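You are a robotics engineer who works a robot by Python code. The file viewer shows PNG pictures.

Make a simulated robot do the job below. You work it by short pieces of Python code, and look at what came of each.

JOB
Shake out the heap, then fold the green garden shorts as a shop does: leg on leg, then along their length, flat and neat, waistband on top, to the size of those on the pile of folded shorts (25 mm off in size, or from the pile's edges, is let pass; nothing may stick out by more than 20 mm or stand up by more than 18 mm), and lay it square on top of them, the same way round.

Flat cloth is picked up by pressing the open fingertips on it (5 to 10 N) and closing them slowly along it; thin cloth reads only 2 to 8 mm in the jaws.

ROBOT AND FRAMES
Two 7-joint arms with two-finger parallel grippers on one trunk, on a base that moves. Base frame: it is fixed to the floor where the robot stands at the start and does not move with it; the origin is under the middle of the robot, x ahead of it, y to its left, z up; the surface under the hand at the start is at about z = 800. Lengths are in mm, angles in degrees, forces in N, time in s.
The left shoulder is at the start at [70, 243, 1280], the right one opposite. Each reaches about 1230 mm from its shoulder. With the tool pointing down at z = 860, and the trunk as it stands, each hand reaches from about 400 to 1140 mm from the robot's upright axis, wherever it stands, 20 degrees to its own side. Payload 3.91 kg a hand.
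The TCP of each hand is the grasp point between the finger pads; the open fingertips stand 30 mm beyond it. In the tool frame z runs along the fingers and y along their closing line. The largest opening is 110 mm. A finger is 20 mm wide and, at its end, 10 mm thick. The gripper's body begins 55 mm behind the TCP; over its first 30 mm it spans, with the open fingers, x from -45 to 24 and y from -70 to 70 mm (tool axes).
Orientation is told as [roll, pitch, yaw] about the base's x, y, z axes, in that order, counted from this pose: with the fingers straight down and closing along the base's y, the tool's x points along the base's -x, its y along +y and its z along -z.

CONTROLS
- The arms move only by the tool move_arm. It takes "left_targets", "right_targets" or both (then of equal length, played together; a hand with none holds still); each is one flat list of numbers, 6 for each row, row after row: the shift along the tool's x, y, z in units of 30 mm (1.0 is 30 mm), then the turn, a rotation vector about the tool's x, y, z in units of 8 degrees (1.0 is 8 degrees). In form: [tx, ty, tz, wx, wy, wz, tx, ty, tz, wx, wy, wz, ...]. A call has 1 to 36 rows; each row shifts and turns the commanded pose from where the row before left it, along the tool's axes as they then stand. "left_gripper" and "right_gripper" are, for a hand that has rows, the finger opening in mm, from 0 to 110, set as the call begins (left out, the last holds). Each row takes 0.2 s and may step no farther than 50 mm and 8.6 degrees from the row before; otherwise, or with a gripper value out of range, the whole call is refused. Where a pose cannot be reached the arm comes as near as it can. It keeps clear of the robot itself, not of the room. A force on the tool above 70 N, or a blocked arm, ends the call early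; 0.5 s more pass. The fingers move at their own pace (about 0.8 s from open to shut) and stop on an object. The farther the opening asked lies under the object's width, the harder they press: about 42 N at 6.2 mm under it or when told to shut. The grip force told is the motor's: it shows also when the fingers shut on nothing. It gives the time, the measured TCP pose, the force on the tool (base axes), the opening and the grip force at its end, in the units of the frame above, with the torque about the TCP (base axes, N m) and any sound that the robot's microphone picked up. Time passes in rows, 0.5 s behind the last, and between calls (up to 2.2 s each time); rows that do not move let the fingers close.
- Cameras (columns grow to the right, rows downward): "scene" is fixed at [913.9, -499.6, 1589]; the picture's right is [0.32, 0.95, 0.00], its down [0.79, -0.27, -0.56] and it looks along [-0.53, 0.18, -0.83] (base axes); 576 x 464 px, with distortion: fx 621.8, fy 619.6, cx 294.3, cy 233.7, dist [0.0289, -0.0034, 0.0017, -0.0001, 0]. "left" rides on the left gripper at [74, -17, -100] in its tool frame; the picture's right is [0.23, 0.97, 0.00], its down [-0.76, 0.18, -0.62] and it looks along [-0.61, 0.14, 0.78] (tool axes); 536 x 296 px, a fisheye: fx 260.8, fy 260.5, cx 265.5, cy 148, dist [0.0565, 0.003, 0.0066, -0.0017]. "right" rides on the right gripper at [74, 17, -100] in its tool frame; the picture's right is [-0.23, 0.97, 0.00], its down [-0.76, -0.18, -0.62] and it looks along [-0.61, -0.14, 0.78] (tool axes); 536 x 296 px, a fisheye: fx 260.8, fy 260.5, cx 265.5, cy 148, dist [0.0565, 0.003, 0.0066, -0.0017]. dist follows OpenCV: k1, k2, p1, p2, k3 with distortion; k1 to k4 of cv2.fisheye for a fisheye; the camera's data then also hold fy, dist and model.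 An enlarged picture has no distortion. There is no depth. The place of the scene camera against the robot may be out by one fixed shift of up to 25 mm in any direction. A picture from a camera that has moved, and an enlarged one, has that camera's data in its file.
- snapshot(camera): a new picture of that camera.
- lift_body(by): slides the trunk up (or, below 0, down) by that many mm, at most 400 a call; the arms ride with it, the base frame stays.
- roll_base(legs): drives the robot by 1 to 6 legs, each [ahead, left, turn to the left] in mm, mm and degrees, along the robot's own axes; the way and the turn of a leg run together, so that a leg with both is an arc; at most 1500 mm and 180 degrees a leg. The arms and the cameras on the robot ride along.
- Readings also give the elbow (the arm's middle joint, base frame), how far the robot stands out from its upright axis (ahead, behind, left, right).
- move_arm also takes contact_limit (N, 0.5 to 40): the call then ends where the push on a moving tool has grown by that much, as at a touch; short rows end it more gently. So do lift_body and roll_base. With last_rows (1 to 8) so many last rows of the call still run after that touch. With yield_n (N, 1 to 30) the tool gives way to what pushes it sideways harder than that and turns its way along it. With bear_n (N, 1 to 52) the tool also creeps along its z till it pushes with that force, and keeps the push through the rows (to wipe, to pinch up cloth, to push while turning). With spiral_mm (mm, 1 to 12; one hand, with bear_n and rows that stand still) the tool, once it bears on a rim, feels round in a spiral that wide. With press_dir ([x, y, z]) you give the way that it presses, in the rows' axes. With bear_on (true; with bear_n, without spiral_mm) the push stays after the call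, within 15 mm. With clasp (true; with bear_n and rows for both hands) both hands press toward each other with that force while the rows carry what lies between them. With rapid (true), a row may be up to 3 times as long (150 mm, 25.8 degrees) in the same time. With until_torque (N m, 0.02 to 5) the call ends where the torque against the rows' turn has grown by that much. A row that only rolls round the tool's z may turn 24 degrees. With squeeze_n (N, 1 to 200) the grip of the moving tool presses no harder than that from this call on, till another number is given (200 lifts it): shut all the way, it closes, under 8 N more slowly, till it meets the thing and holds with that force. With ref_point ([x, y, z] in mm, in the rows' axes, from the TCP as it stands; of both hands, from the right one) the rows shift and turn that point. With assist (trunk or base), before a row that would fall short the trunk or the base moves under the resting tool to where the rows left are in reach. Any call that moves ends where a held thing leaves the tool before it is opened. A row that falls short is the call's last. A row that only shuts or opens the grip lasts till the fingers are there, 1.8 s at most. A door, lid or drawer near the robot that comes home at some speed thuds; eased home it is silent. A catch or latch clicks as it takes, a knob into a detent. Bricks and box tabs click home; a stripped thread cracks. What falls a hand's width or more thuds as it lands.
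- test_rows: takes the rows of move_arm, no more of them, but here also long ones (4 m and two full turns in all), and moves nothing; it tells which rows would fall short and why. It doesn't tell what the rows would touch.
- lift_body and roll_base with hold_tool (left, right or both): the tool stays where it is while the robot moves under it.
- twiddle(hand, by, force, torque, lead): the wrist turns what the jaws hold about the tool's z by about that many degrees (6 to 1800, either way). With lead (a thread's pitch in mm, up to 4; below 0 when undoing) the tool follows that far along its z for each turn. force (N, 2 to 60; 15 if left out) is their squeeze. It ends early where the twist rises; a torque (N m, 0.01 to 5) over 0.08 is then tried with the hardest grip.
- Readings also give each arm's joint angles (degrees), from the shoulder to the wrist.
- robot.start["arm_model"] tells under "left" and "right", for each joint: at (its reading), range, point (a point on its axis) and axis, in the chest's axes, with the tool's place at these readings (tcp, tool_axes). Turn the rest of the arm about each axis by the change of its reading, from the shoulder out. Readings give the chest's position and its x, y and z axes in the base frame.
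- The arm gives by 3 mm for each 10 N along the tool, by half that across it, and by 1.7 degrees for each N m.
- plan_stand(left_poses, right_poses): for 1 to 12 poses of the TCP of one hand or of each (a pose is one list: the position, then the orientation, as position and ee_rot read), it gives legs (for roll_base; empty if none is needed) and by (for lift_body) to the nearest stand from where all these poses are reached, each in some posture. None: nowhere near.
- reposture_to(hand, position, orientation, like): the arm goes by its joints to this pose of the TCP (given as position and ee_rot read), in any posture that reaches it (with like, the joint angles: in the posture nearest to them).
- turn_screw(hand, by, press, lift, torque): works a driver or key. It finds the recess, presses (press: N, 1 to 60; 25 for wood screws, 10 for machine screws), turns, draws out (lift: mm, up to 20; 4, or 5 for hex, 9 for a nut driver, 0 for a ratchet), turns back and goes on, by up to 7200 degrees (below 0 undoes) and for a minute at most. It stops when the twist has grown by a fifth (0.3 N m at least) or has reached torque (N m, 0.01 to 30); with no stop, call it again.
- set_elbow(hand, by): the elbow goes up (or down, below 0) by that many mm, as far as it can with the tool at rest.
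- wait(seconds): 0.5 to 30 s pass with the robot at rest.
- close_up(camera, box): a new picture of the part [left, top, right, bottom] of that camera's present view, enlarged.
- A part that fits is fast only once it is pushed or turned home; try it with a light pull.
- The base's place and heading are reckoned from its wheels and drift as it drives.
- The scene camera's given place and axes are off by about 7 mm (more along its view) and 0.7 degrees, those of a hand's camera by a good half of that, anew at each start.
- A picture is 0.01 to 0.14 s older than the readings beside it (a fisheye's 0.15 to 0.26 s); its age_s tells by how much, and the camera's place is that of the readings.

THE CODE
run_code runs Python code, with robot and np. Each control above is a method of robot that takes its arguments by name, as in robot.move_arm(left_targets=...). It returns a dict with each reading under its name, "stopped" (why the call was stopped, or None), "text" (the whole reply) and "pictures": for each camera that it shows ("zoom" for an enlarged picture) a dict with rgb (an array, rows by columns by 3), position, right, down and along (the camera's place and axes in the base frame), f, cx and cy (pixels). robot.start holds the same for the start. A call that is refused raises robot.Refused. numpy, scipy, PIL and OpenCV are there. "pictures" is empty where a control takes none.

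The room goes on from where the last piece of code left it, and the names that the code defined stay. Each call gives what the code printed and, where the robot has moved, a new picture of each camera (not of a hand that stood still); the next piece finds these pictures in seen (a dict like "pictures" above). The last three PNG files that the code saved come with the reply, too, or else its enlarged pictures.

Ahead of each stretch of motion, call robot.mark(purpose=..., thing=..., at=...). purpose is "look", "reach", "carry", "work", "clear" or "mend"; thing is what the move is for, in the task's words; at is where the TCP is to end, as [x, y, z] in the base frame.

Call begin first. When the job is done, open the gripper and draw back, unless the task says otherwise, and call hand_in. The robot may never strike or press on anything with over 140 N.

Request:
begin()

```text
The code runs in /workdir/runs/start0.
time: 0.0
left_position: [445.3, -18.0, 999.4]
left_ee_rot: [0.0, 0.0, 0.1]
left_contact_force: [0.0, 0.0, 0.0]
left_torque: [0.0, 0.0, 0.0]
left_gripper_width: 109.9
left_finger_force: 0.0
left_joint angles: [135.3, -1.6, -142.3, 136.5, -80.6, 24.8, -70.8]
left_elbow: [471.0, 205.0, 1643.0]
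right_position: [494.4, -592.8, 1117.3]
right_ee_rot: [0.0, 0.1, 0.0]
right_contact_force: [0.0, 0.0, 0.0]
right_torque: [0.0, 0.0, 0.0]
right_gripper_width: 109.9
right_finger_force: 0.2
right_joint angles: [51.7, 101.0, -52.0, 125.8, -84.7, 86.1, -153.1]
right_elbow: [26.0, -779.0, 1344.0]
trunk travel left (down, up): [-725.0, 215.0]
robot x, y, heading: [-2.3, 1.4, 0.1]
stands out: [570.0, 270.0, 310.0, 870.0]
chest position: [7.7, -6.5, 1278.9]
chest axes: [[1.0, 0.0, -0.006], [0.0, 1.0, 0.0051], [0.006, -0.0051, 1.0]]
at 0 s; pictures: scene, right, left
```

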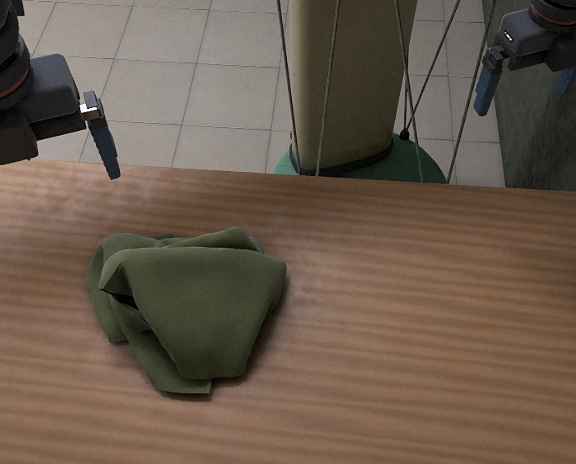

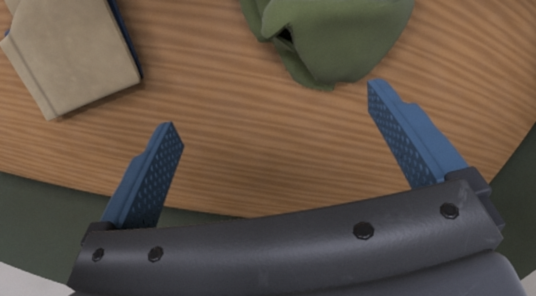

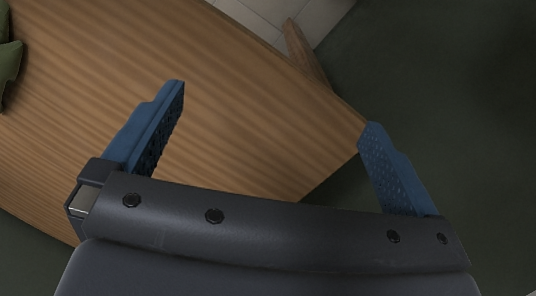

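```python
import numpy as np, cv2, json
from PIL import Image
s=robot.start
print(s.keys())
for k,v in s['pictures'].items():
    print(k,{a:(b if a!='rgb' else b.shape) for a,b in v.items()})
print(s['arm_model'])
print(s['text'])
for k,v in s['pictures'].items():
    im=Image.fromarray(v['rgb']); im=im.resize((im.width*2,im.height*2),Image.LANCZOS); im.save(f'{k}0.png')
```

```text
dict_keys(['stopped', 'text', 'time', 'left_position', 'left_ee_rot', 'left_contact_force', 'left_torque', 'left_gripper_width', 'left_finger_force', 'left_joint angles', 'left_elbow', 'right_position', 'right_ee_rot', 'right_contact_force', 'right_torque', 'right_gripper_width', 'right_finger_force', 'right_joint angles', 'right_elbow', 'trunk travel left (down, up)', 'robot x, y, heading', 'stands out', 'chest position', 'chest axes', 'pictures', 'arm_model'])
scene {'position': array([ 913.9, -499.6, 1589. ]), 'right': array([0.3189, 0.9478, 0.    ]), 'down': array([ 0.7882, -0.2652, -0.5554]), 'along': array([-0.5264,  0.1771, -0.8316]), 'f': 621.8, 'cx': 294.3, 'cy': 233.7, 'fy': 619.6, 'dist': array([ 0.0289, -0.0034,  0.0017, -0.0001,  0.    ]), 'model': 'radial', 'age_s': 0.087, 'rgb': (464, 576, 3)}
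right {'position': array([ 421.1, -575.9, 1218.2]), 'right': array([2.262e-01, 9.741e-01, 9.000e-04]), 'down': array([ 0.7622, -0.1776,  0.6226]), 'along': array([ 0.6066, -0.1402, -0.7825]), 'f': 260.8, 'cx': 265.5, 'cy': 148.0, 'fy': 260.5, 'dist': array([ 0.0565,  0.003 ,  0.0066, -0.0017]), 'model': 'fisheye', 'age_s': 0.218, 'rgb': (296, 536, 3)}
left {'position': array([ 371.1,  -34.8, 1100. ]), 'right': array([-2.289e-01,  9.734e-01,  4.000e-04]), 'down': array([0.7602, 0.1785, 0.6248]), 'along': array([ 0.608 ,  0.1434, -0.7808]), 'f': 260.8, 'cx': 265.5, 'cy': 148.0, 'fy': 260.5, 'dist': array([ 0.0565,  0.003 ,  0.0066, -0.0017]), 'model': 'fisheye', 'age_s': 0.176, 'rgb': (296, 536, 3)}
{'left': {'at': [135.33, -1.62, -142.35, 136.52, -80.59, 24.76, -70.84], 'range': [[-66.0, 170.0], [-23.0, 147.0], [-147.0, 147.0], [2.0, 144.0], [-164.0, 164.0], [-115.0, 115.0], [-172.0, 172.0]], 'point': [[62.3, 162.4, 0.3], [62.3, 249.0, -0.1], [175.6, 245.0, 115.9], [460.6, 212.9, 365.8], [473.3, 131.2, 224.1], [430.8, -6.1, -83.4], [431.4, -6.6, -138.4]], 'axis': [[0.0, -1.0, 0.0051], [-0.7153, 0.0036, 0.6988], [-0.6985, 0.0246, -0.7152], [0.4526, 0.7893, -0.4149], [0.1254, 0.4043, 0.906], [0.945, -0.3268, 0.015], [-0.0126, 0.0094, 0.9999]], 'slides': [False, False, False, False, False, False, False], 'tcp': [433.2, -7.9, -273.4], 'tool_axes': [[-0.9999, -0.0015, -0.0126], [-0.0013, 1.0, -0.0094], [0.0126, -0.0094, -0.9999]]}, 'right': {'at': [51.66, 101.0, -52.02, 125.76, -84.71, 86.07, -153.09], 'range': [[-66.0, 170.0], [-23.0, 147.0], [-147.0, 147.0], [2.0, 144.0], [-164.0, 164.0], [-115.0, 115.0], [-172.0, 172.0]], 'point': [[62.3, -149.4, 1.9], [62.3, -236.0, 2.3], [37.9, -395.2, 22.2], [17.7, -772.1, 68.8], [176.8, -732.8, 62.5], [478.9, -579.6, 40.9], [479.4, -580.1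, -14.1]], 'axis': [[0.0, -1.0, 0.0051], [-0.6155, -0.004, -0.7881], [-0.1503, -0.981, 0.1224], [0.0091, 0.1224, 0.9924], [0.8901, 0.4514, -0.0638], [-0.453, 0.8914, -0.0129], [0.0101, -0.0093, -0.9999]], 'slides': [False, False, False, False, False, False, False], 'tcp': [480.8, -581.4, -149.1], 'tool_axes': [[-0.9999, -0.0006, -0.0101], [-0.0005, 1.0, -0.0094], [0.0101, -0.0093, -0.9999]]}}
time: 0.0
left_position: [445.3, -18.0, 999.4]
left_ee_rot: [0.0, 0.0, 0.1]
left_contact_force: [0.0, 0.0, 0.0]
left_torque: [0.0, 0.0, 0.0]
left_gripper_width: 109.9
left_finger_force: 0.0
left_joint angles: [135.3, -1.6, -142.3, 136.5, -80.6, 24.8, -70.8]
left_elbow: [471.0, 205.0, 1643.0]
right_position: [494.4, -592.8, 1117.3]
right_ee_rot: [0.0, 0.1, 0.0]
right_contact_force: [0.0, 0.0, 0.0]
right_torque: [0.0, 0.0, 0.0]
right_gripper_width: 109.9
right_finger_force: 0.2
right_joint angles: [51.7, 101.0, -52.0, 125.8, -84.7, 86.1, -153.1]
right_elbow: [26.0, -779.0, 1344.0]
trunk travel left (down, up): [-725.0, 215.0]
robot x, y, heading: [-2.3, 1.4, 0.1]
stands out: [570.0, 270.0, 310.0, 870.0]
chest position: [7.7, -6.5, 1278.9]
chest axes: [[1.0, 0.0, -0.006], [0.0, 1.0, 0.0051], [0.006, -0.0051, 1.0]]
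at 0 s; pictures: scene0.png, right0.png, left0.png
```

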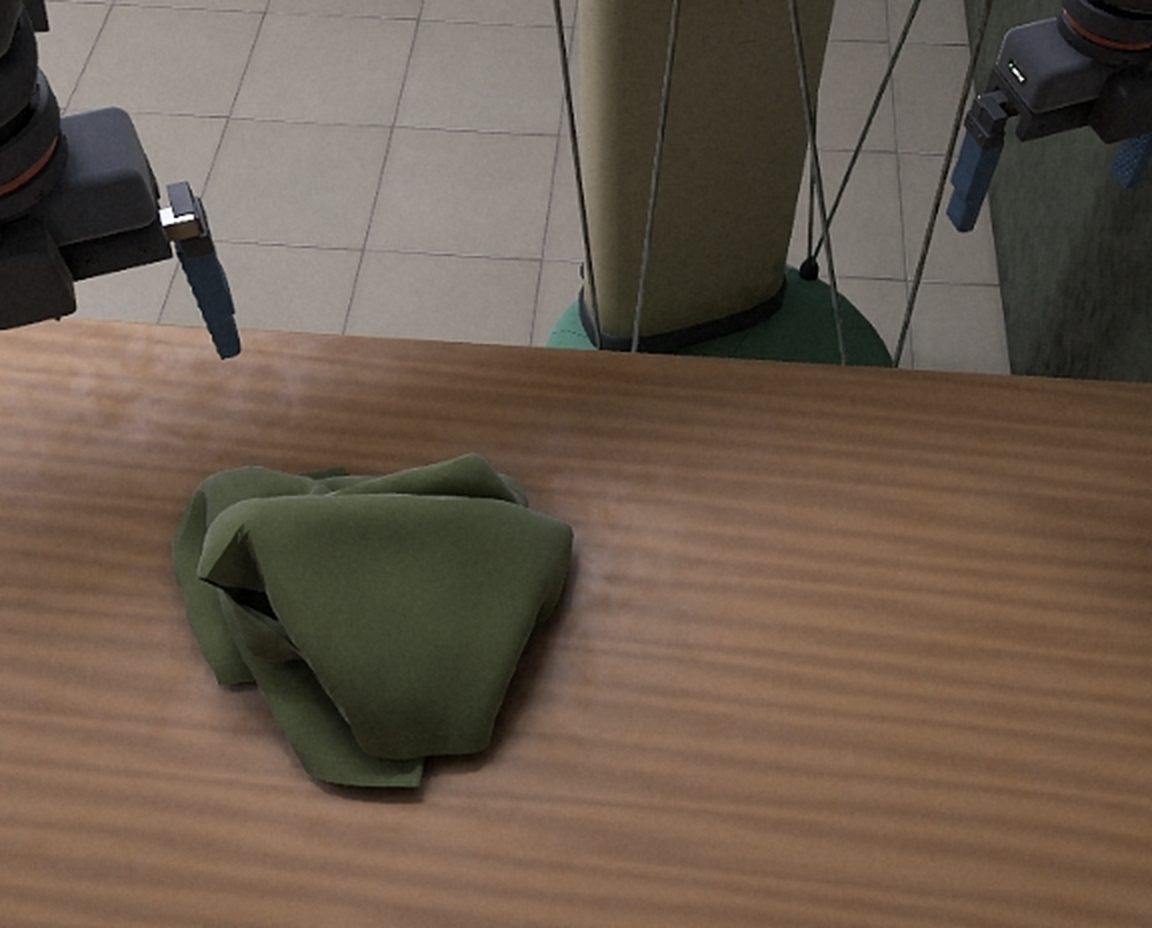

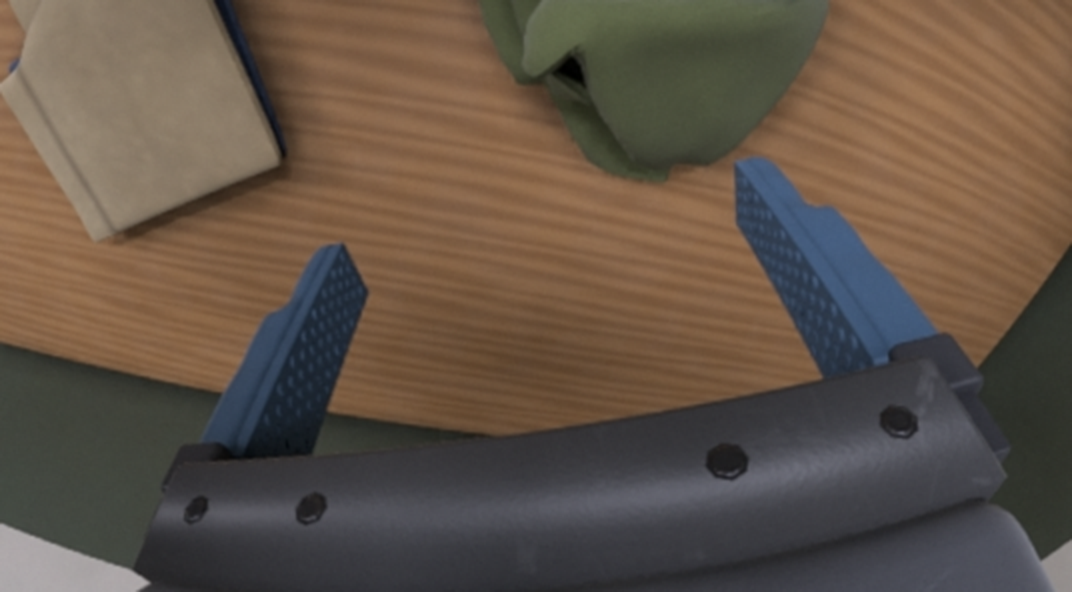

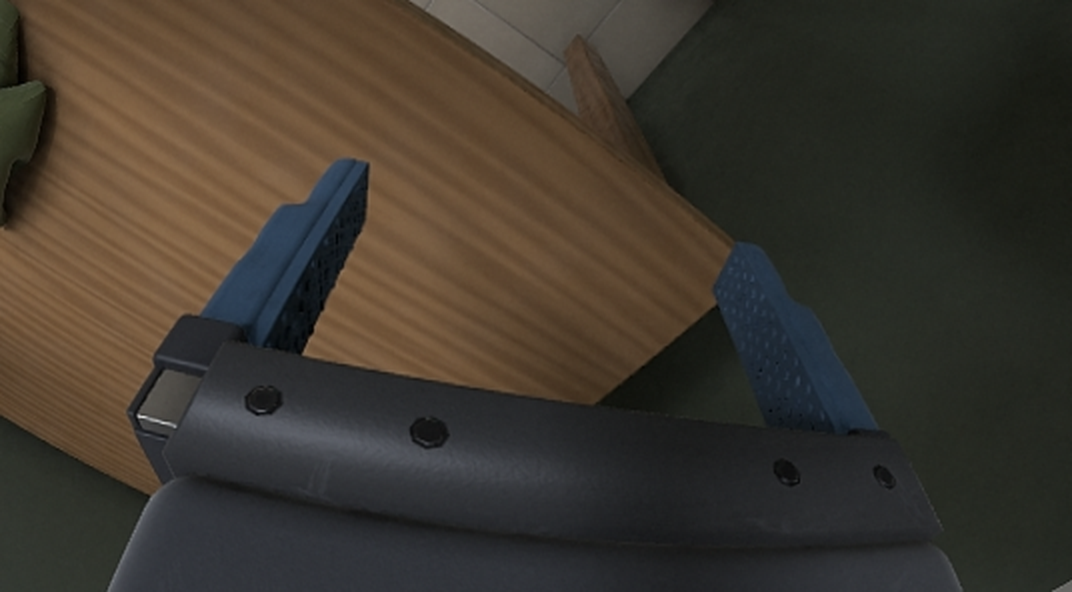

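```python
from scipy.spatial.transform import Rotation as Rot
def _K(p): return np.array([[p['f'],0,p['cx']],[0,p.get('fy',p['f']),p['cy']],[0,0,1.]])
def camR(p): return np.array([p['right'],p['down'],p['along']],float)
def proj(p,P):
    P=np.asarray(P,float).reshape(-1,3)
    C=(P-np.asarray(p['position']))@camR(p).T
    m=p.get('model',None); d=np.asarray(p.get('dist',np.zeros(5)),float)
    fx=p['f'];fy=p.get('fy',fx)
    if m=='fisheye':
        r=np.hypot(C[:,0],C[:,1])+1e-9; th=np.arctan2(r,C[:,2])
        td=th*(1+d[0]*th**2+d[1]*th**4+d[2]*th**6+d[3]*th**8)
        u=fx*td*C[:,0]/r+p['cx']; v=fy*td*C[:,1]/r+p['cy']
        bad=th>1.45
    else:
        z=np.where(C[:,2]>1,C[:,2],1); x=C[:,0]/z;y=C[:,1]/z
        if m=='radial':
            r2=x*x+y*y; k=1+d[0]*r2+d[1]*r2*r2+d[4]*r2**3
            x,y=x*k+2*d[2]*x*y+d[3]*(r2+2*x*x), y*k+d[2]*(r2+2*y*y)+2*d[3]*x*y
            bad=(C[:,2]<1)|(r2>1.5)
        else: bad=C[:,2]<1
        u=fx*x+p['cx'];v=fy*y+p['cy']
    u=np.where(bad,-1e4,u)
    return np.c_[u,v]
def ray(p,uv):
    uv=np.asarray(uv,float).reshape(-1,2)
    m=p.get('model',None)
    fx=p['f'];fy=p.get('fy',fx)
    x=(uv[:,0]-p['cx'])/fx;y=(uv[:,1]-p['cy'])/fy
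    if m=='fisheye':
        d=p['dist']; td=np.hypot(x,y)+1e-12; th=td.copy()
        for i in range(30): th=td/(1+d[0]*th**2+d[1]*th**4+d[2]*th**6+d[3]*th**8)
        C=np.c_[np.sin(th)*x/td,np.sin(th)*y/td,np.cos(th)]
    elif m=='radial':
        n=cv2.undistortPoints(uv.reshape(-1,1,2),_K(p),np.asarray(p['dist'],float)).reshape(-1,2)
        C=np.c_[n,np.ones(len(n))]
    else: C=np.c_[x,y,np.ones(len(x))]
    D=C@camR(p); return D/np.linalg.norm(D,axis=1,keepdims=True)
def onz(p,uv,z=800):
    D=ray(p,uv); o=np.asarray(p['position'],float)
    return o+D*((z-o[2])/D[:,2])[:,None]
def tri(obs):
    A=np.zeros((3,3));b=np.zeros(3);L=[]
    for p,uv in obs:
        d=ray(p,uv)[0];o=np.asarray(p['position'],float);M=np.eye(3)-np.outer(d,d);A+=M;b+=M@o;L.append((M,o))
    X=np.linalg.solve(A,b); return X.round(1),[round(float(np.linalg.norm(M@(X-o))),1) for M,o in L]
def ortho(p,name=None,z=800,xr=(250,1150),yr=(-1200,300),s=0.8,grid=100):
    # view as seen from the robot: up = +x, left = +y
    W=int((yr[1]-yr[0])*s);H=int((xr[1]-xr[0])*s)
    jj,ii=np.meshgrid(np.arange(W),np.arange(H))
    P=np.stack([xr[1]-ii/s,yr[1]-jj/s,np.full(ii.shape,z,float)],-1)
    uv=proj(p,P).reshape(H,W,2).astype(np.float32)
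    im=cv2.remap(np.ascontiguousarray(p['rgb']),uv[...,0],uv[...,1],cv2.INTER_CUBIC)
    if grid:
        ov=im.copy()
        for x in range(int(np.ceil(xr[0]/grid))*grid,int(xr[1]),grid):
            i=int((xr[1]-x)*s);cv2.line(ov,(0,i),(W,i),(255,255,255),1);cv2.putText(im,str(x),(2,i-2),0,0.4,(255,255,0),1);cv2.putText(ov,str(x),(2,i-2),0,0.4,(255,255,0),1)
        for y in range(int(np.ceil(yr[0]/grid))*grid,int(yr[1]),grid):
            j=int((yr[1]-y)*s);cv2.line(ov,(j,0),(j,H),(255,255,255),1);cv2.putText(im,str(y),(j+2,12),0,0.4,(255,255,0),1);cv2.putText(ov,str(y),(j+2,12),0,0.4,(255,255,0),1)
        im=cv2.addWeighted(ov,0.25,im,0.75,0)
    if name: Image.fromarray(im).save(name)
    return im
P0=robot.start['pictures']
for k in P0: ortho(P0[k],f'o_{k}.png',xr=(200,1300),yr=(-1400,500),s=0.65)
```

```text
at 0 s; pictures: o_scene.png, o_right.png, o_left.png
```

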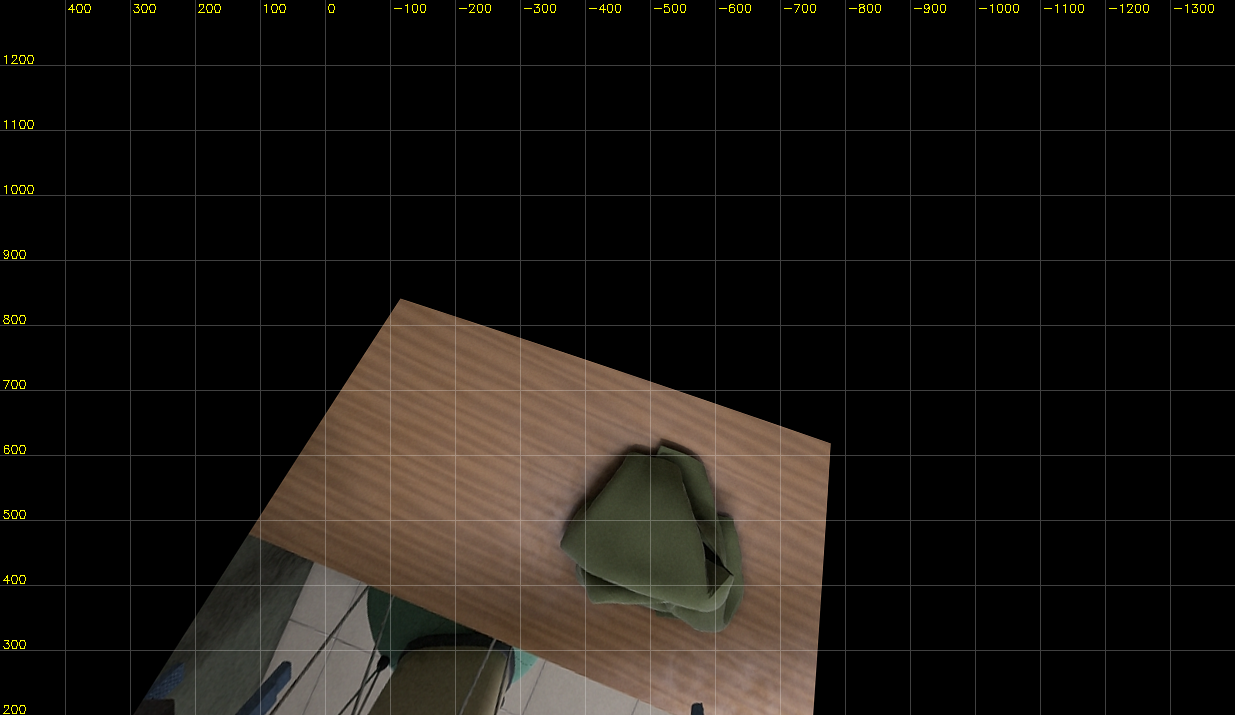

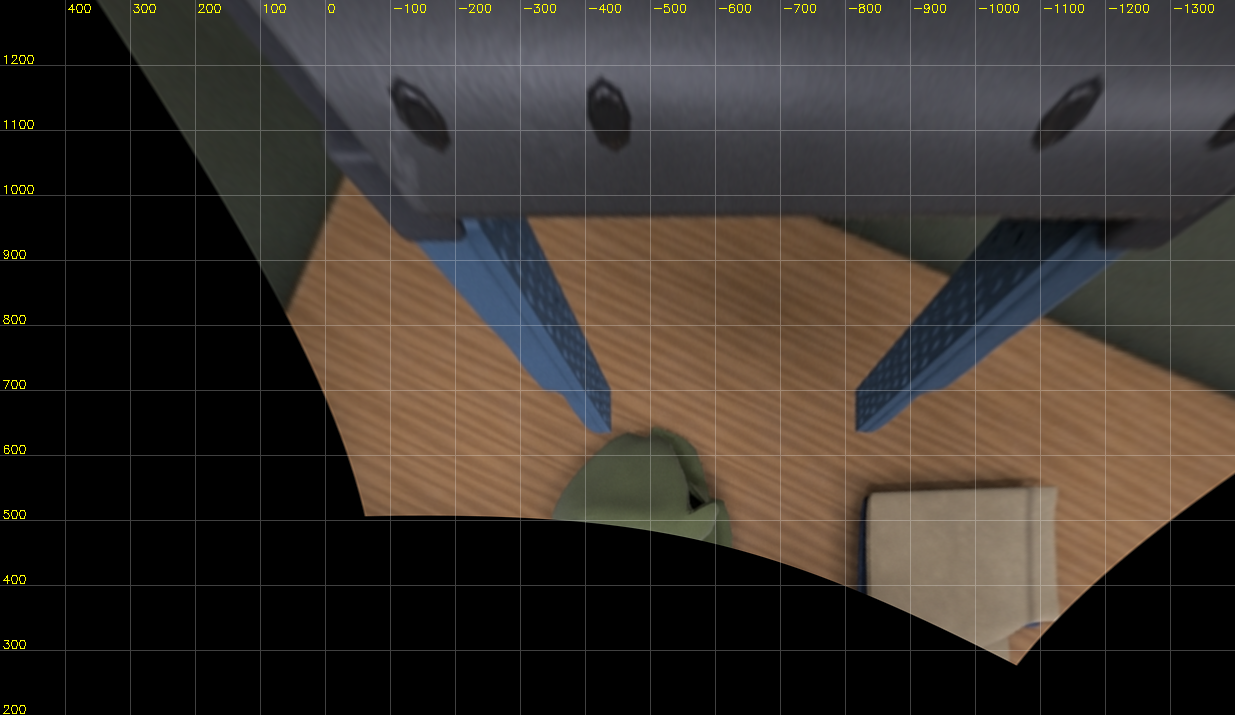

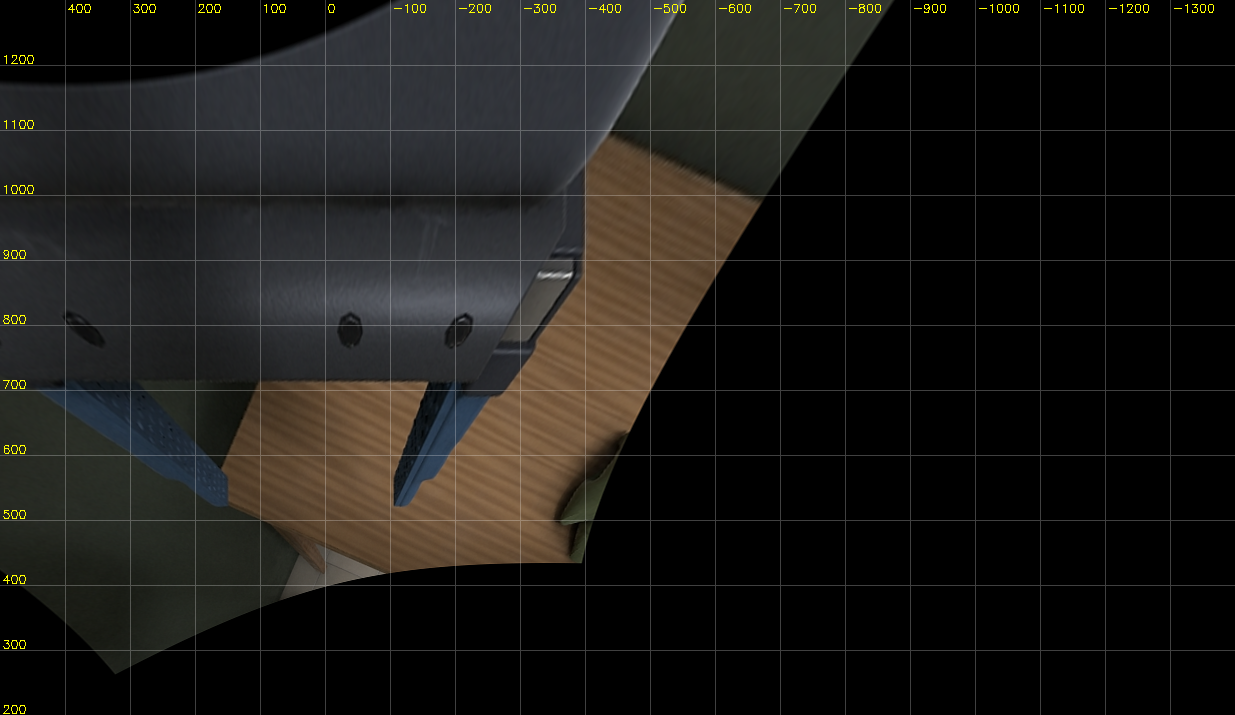

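```python
def zoom(cam,box,name=None):
    r=robot.close_up(camera=cam,box=list(box)); p=r['pictures']['zoom']
    if name: Image.fromarray(p['rgb']).save(name)
    return p
def bright(im,g=0.7):
    return (255*(im/255.)**g).astype(np.uint8)
z1=zoom('scene',[70,210,310,410]); print({a:(b if a!='rgb' else b.shape) for a,b in z1.items()})
Image.fromarray(bright(z1['rgb'])).resize((z1['rgb'].shape[1]*2,z1['rgb'].shape[0]*2),Image.LANCZOS).save('z1.png')
z2=zoom('right',[220,0,430,110]); Image.fromarray(bright(z2['rgb'])).resize((z2['rgb'].shape[1]*2,z2['rgb'].shape[0]*2),Image.LANCZOS).save('z2.png')
z3=zoom('right',[0,0,170,130]); Image.fromarray(bright(z3['rgb'],0.9)).resize((z3['rgb'].shape[1]*2,z3['rgb'].shape[0]*2),Image.LANCZOS).save('z3.png')
print(z2['rgb'].shape,z3['rgb'].shape)
print(onz(P0['scene'],[[505,187],[483,0]],0))
print(onz(P0['scene'],[[0,159],[575,190]],800))
```

```text
{'position': array([ 913.9, -499.6, 1589. ]), 'right': array([0.3189, 0.9478, 0.    ]), 'down': array([ 0.7882, -0.2652, -0.5554]), 'along': array([-0.5264,  0.1771, -0.8316]), 'f': 1431.6, 'cx': 527.0, 'cy': 54.9, 'age_s': 0.087, 'rgb': (461, 576, 3)}
(536, 536, 3) (536, 536, 3)
[[-4.79501197e+01  5.41154681e+02 -2.27373675e-13]
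 [-9.38333780e+02  9.36120515e+02  0.00000000e+00]]
[[ 118.41199625 -743.86519972  800.        ]
 [ 477.02777616  119.03902974  800.        ]]
at 0 s; pictures: z1.png, z2.png, z3.png
```

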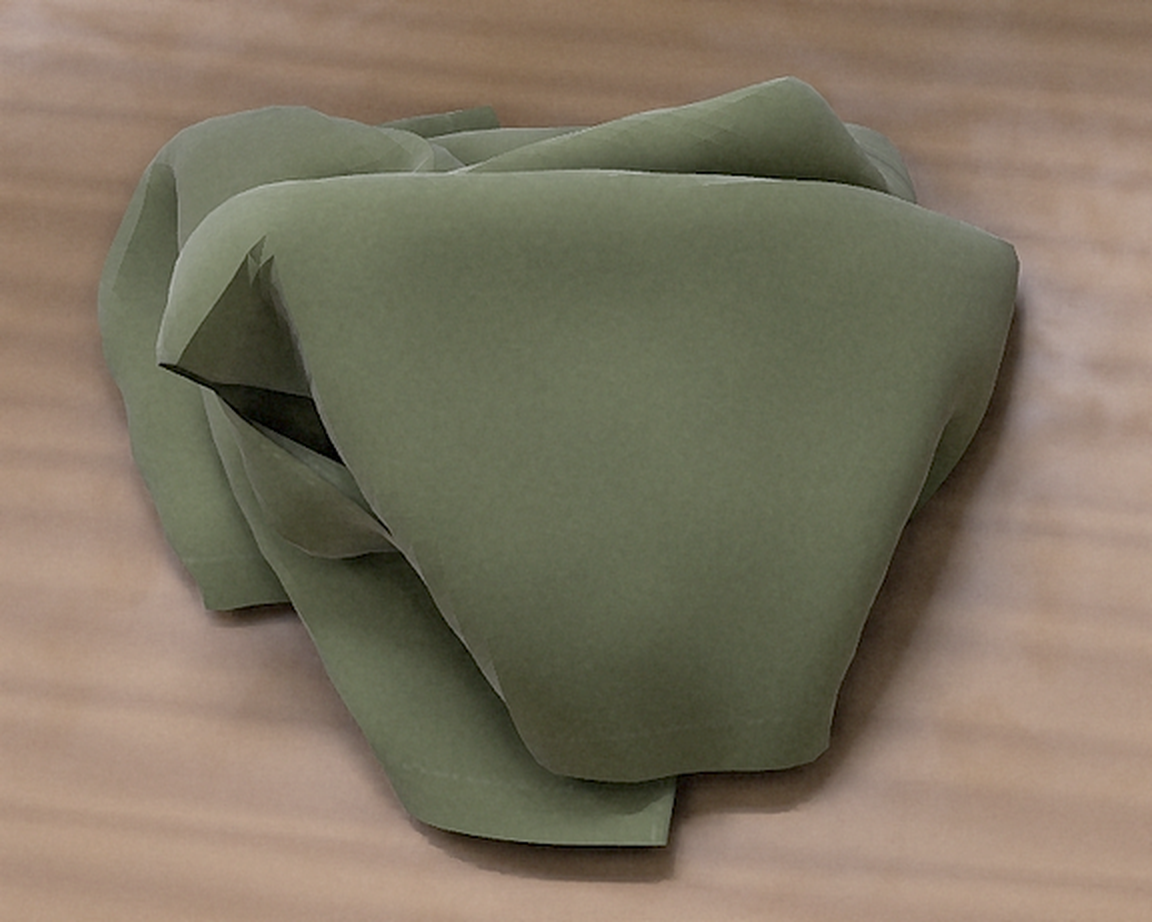

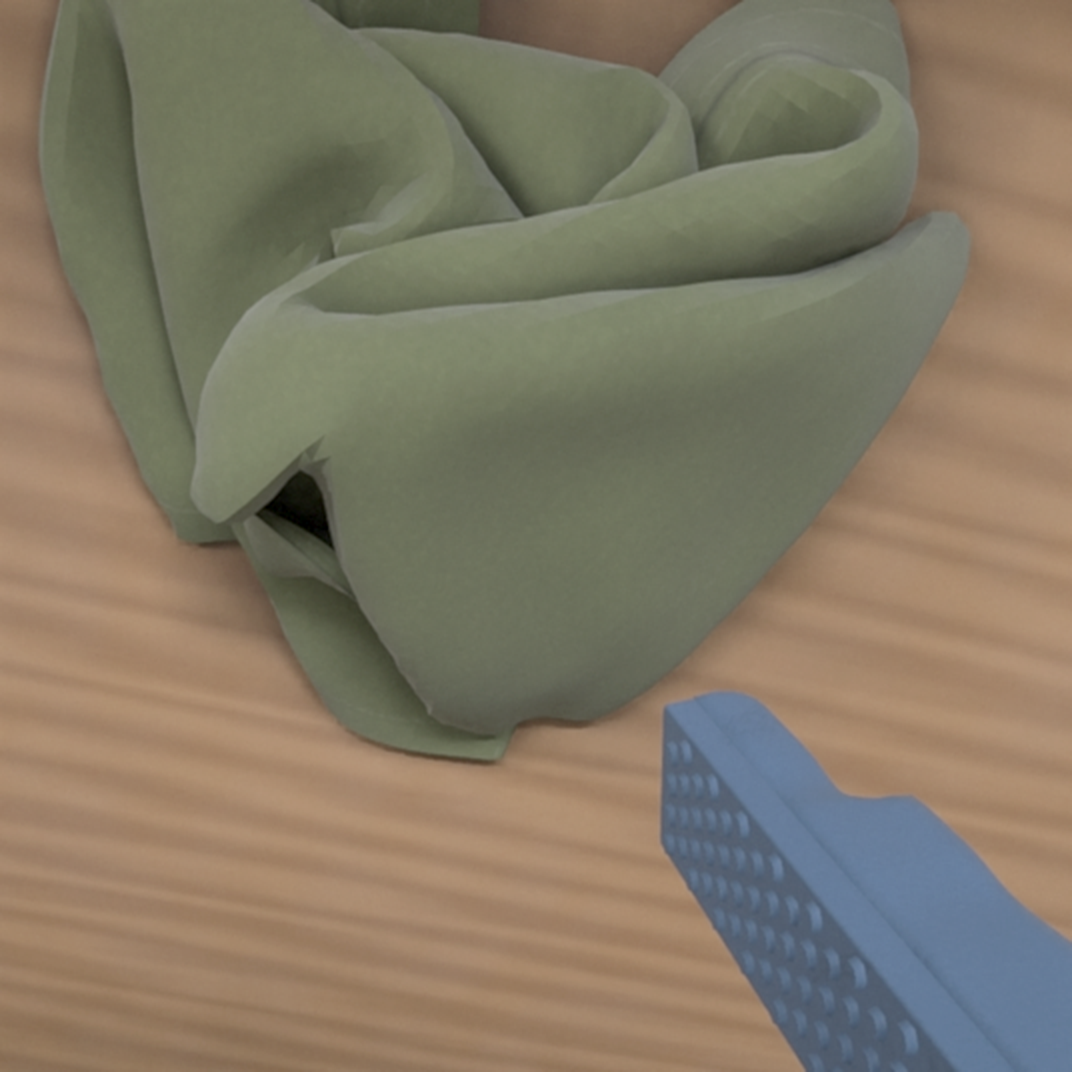

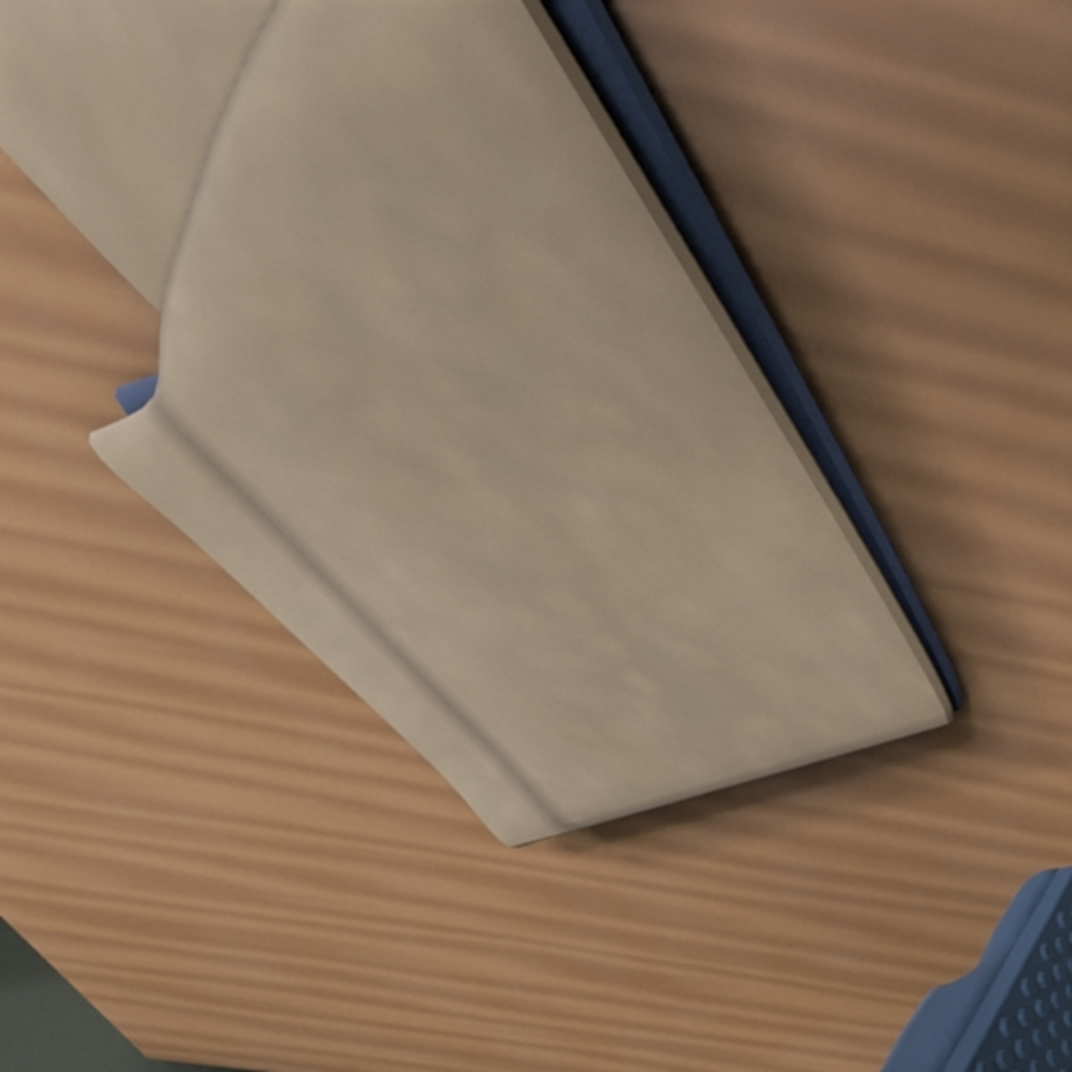

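```python
z4=zoom('right',[0,0,240,30]); print({a:(b if a!='rgb' else b.shape) for a,b in z4.items()})
Image.fromarray(z4['rgb']).resize((1072,1072),Image.LANCZOS).save('z1.png')
ortho(z4,'z2.png',z=830,xr=(100,650),yr=(-1200,-700),s=2,grid=50)
z5=zoom('right',[230,0,420,20]);Image.fromarray(bright(z5['rgb'])).resize((1072,1072),Image.LANCZOS).save('z3.png')
```

```text
{'position': array([ 421.1, -575.9, 1218.2]), 'right': array([2.262e-01, 9.741e-01, 9.000e-04]), 'down': array([ 0.7622, -0.1776,  0.6226]), 'along': array([ 0.6066, -0.1402, -0.7825]), 'f': 348.8, 'cx': 572.1, 'cy': 511.5, 'age_s': 0.218, 'rgb': (536, 536, 3)}
at 0 s; pictures: z1.png, z2.png, z3.png
```

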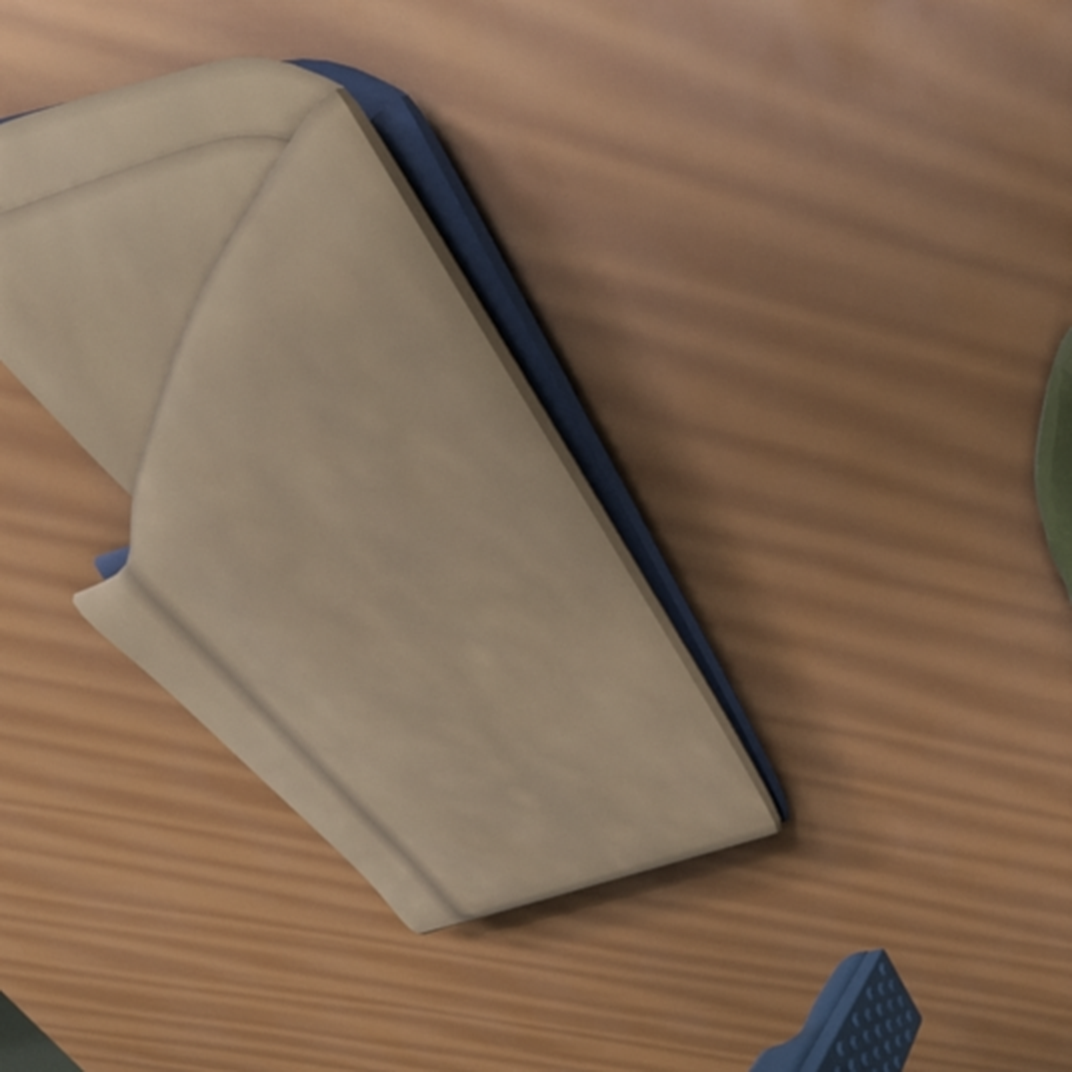

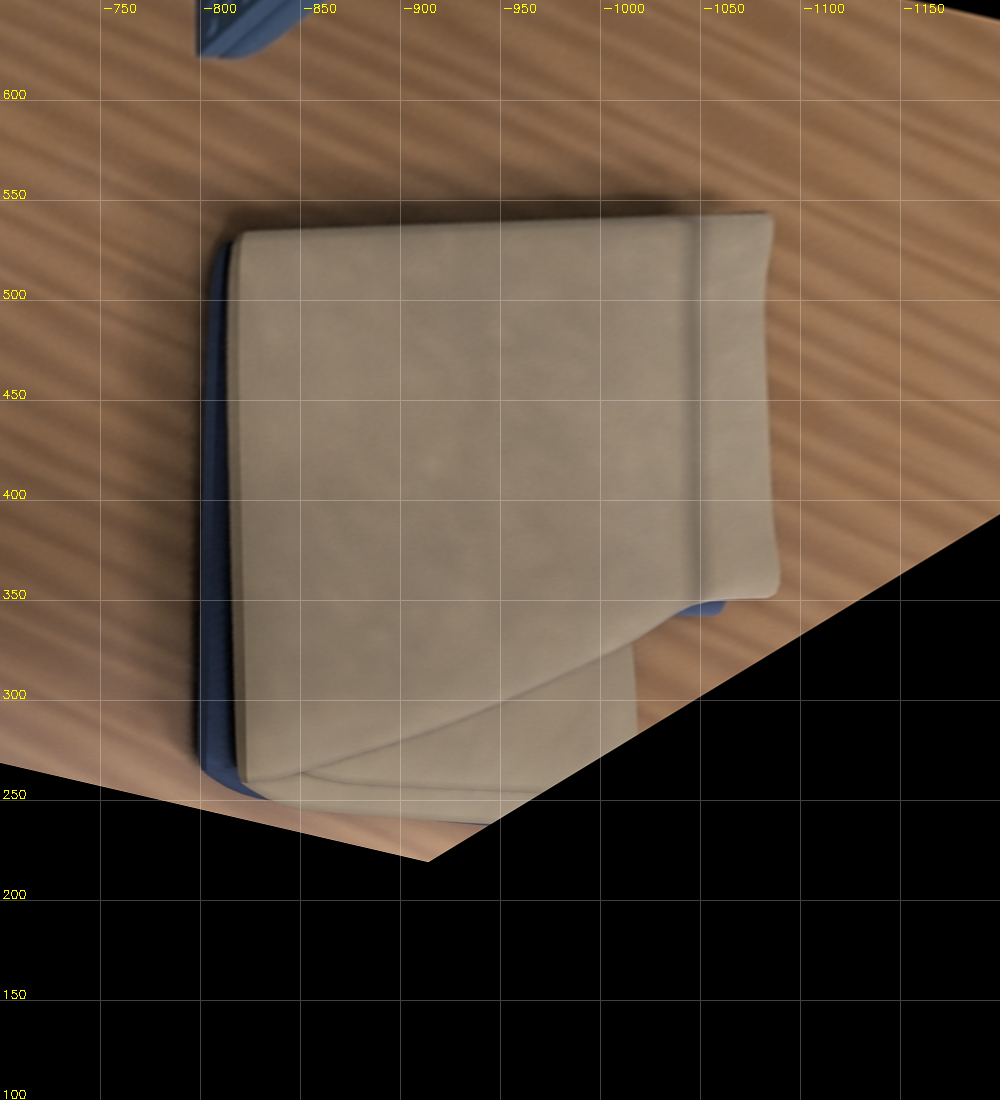

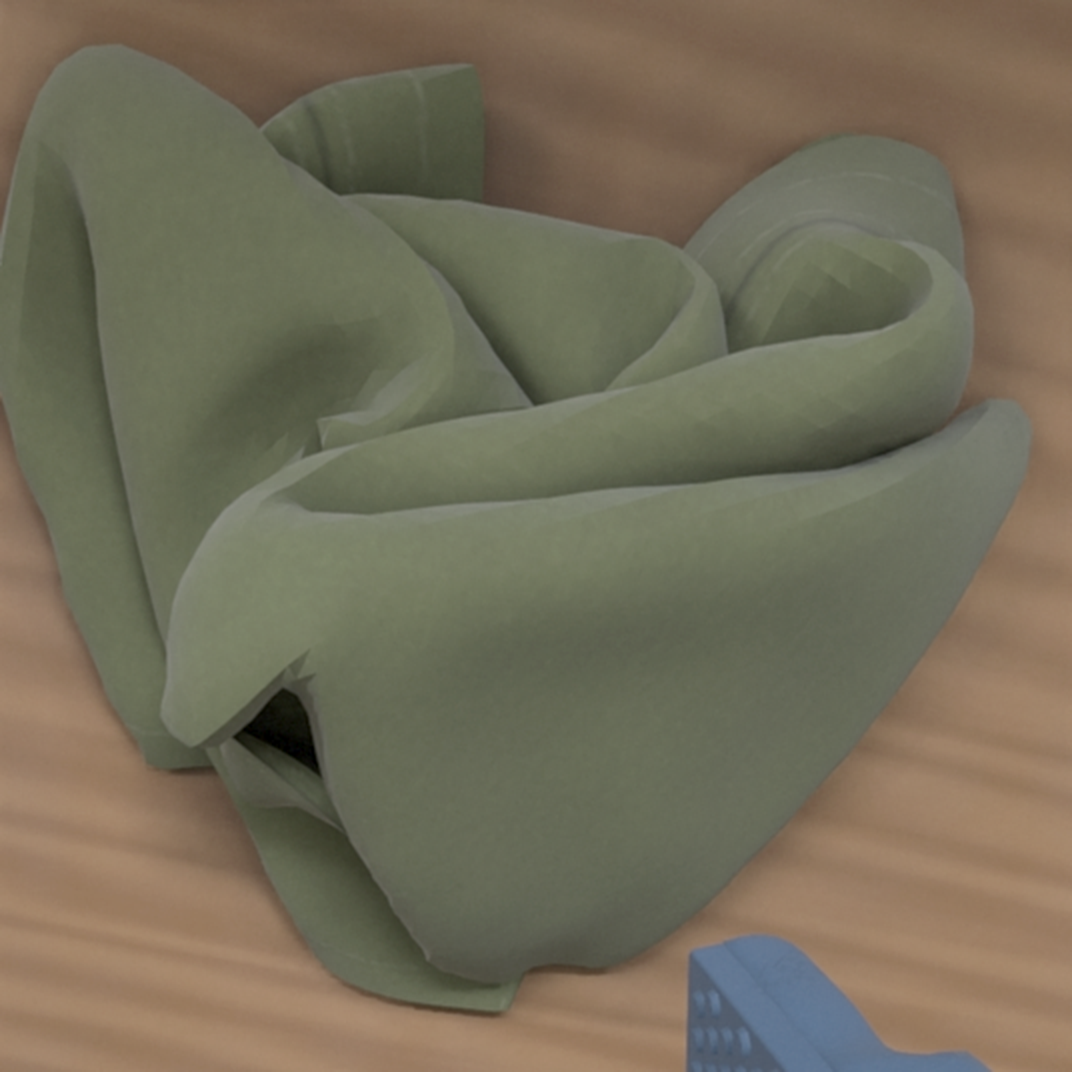

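```python
def show(p,name,g=0.7,sc=2):
    im=bright(p['rgb'],g); Image.fromarray(im).resize((int(im.shape[1]*sc),int(im.shape[0]*sc)),Image.LANCZOS).save(name)
print({a:(b if a!='rgb' else b.shape) for a,b in z5.items()})
z6=zoom('right',[310,0,450,4]);show(z6,'z1.png')
z7=zoom('scene',[215,205,305,285]);show(z7,'z2.png')
z8=zoom('left',[0,0,20,70]);show(z8,'z3.png',0.6)
print(onz(z5,np.array([[475,65],[482,200],[320,90],[860,135],[950,190],[690,245]])/2,805).round())
```

```text
{'position': array([ 421.1, -575.9, 1218.2]), 'right': array([2.262e-01, 9.741e-01, 9.000e-04]), 'down': array([ 0.7622, -0.1776,  0.6226]), 'along': array([ 0.6066, -0.1402, -0.7825]), 'f': 609.2, 'cx': 91.5, 'cy': 642.2, 'age_s': 0.218, 'rgb': (536, 536, 3)}
[[ 391. -496.  805.]
 [ 416. -496.  805.]
 [ 387. -533.  805.]
 [ 425. -404.  805.]
 [ 441. -381.  805.]
 [ 437. -445.  805.]]
at 0 s; pictures: z1.png, z2.png, z3.png
```

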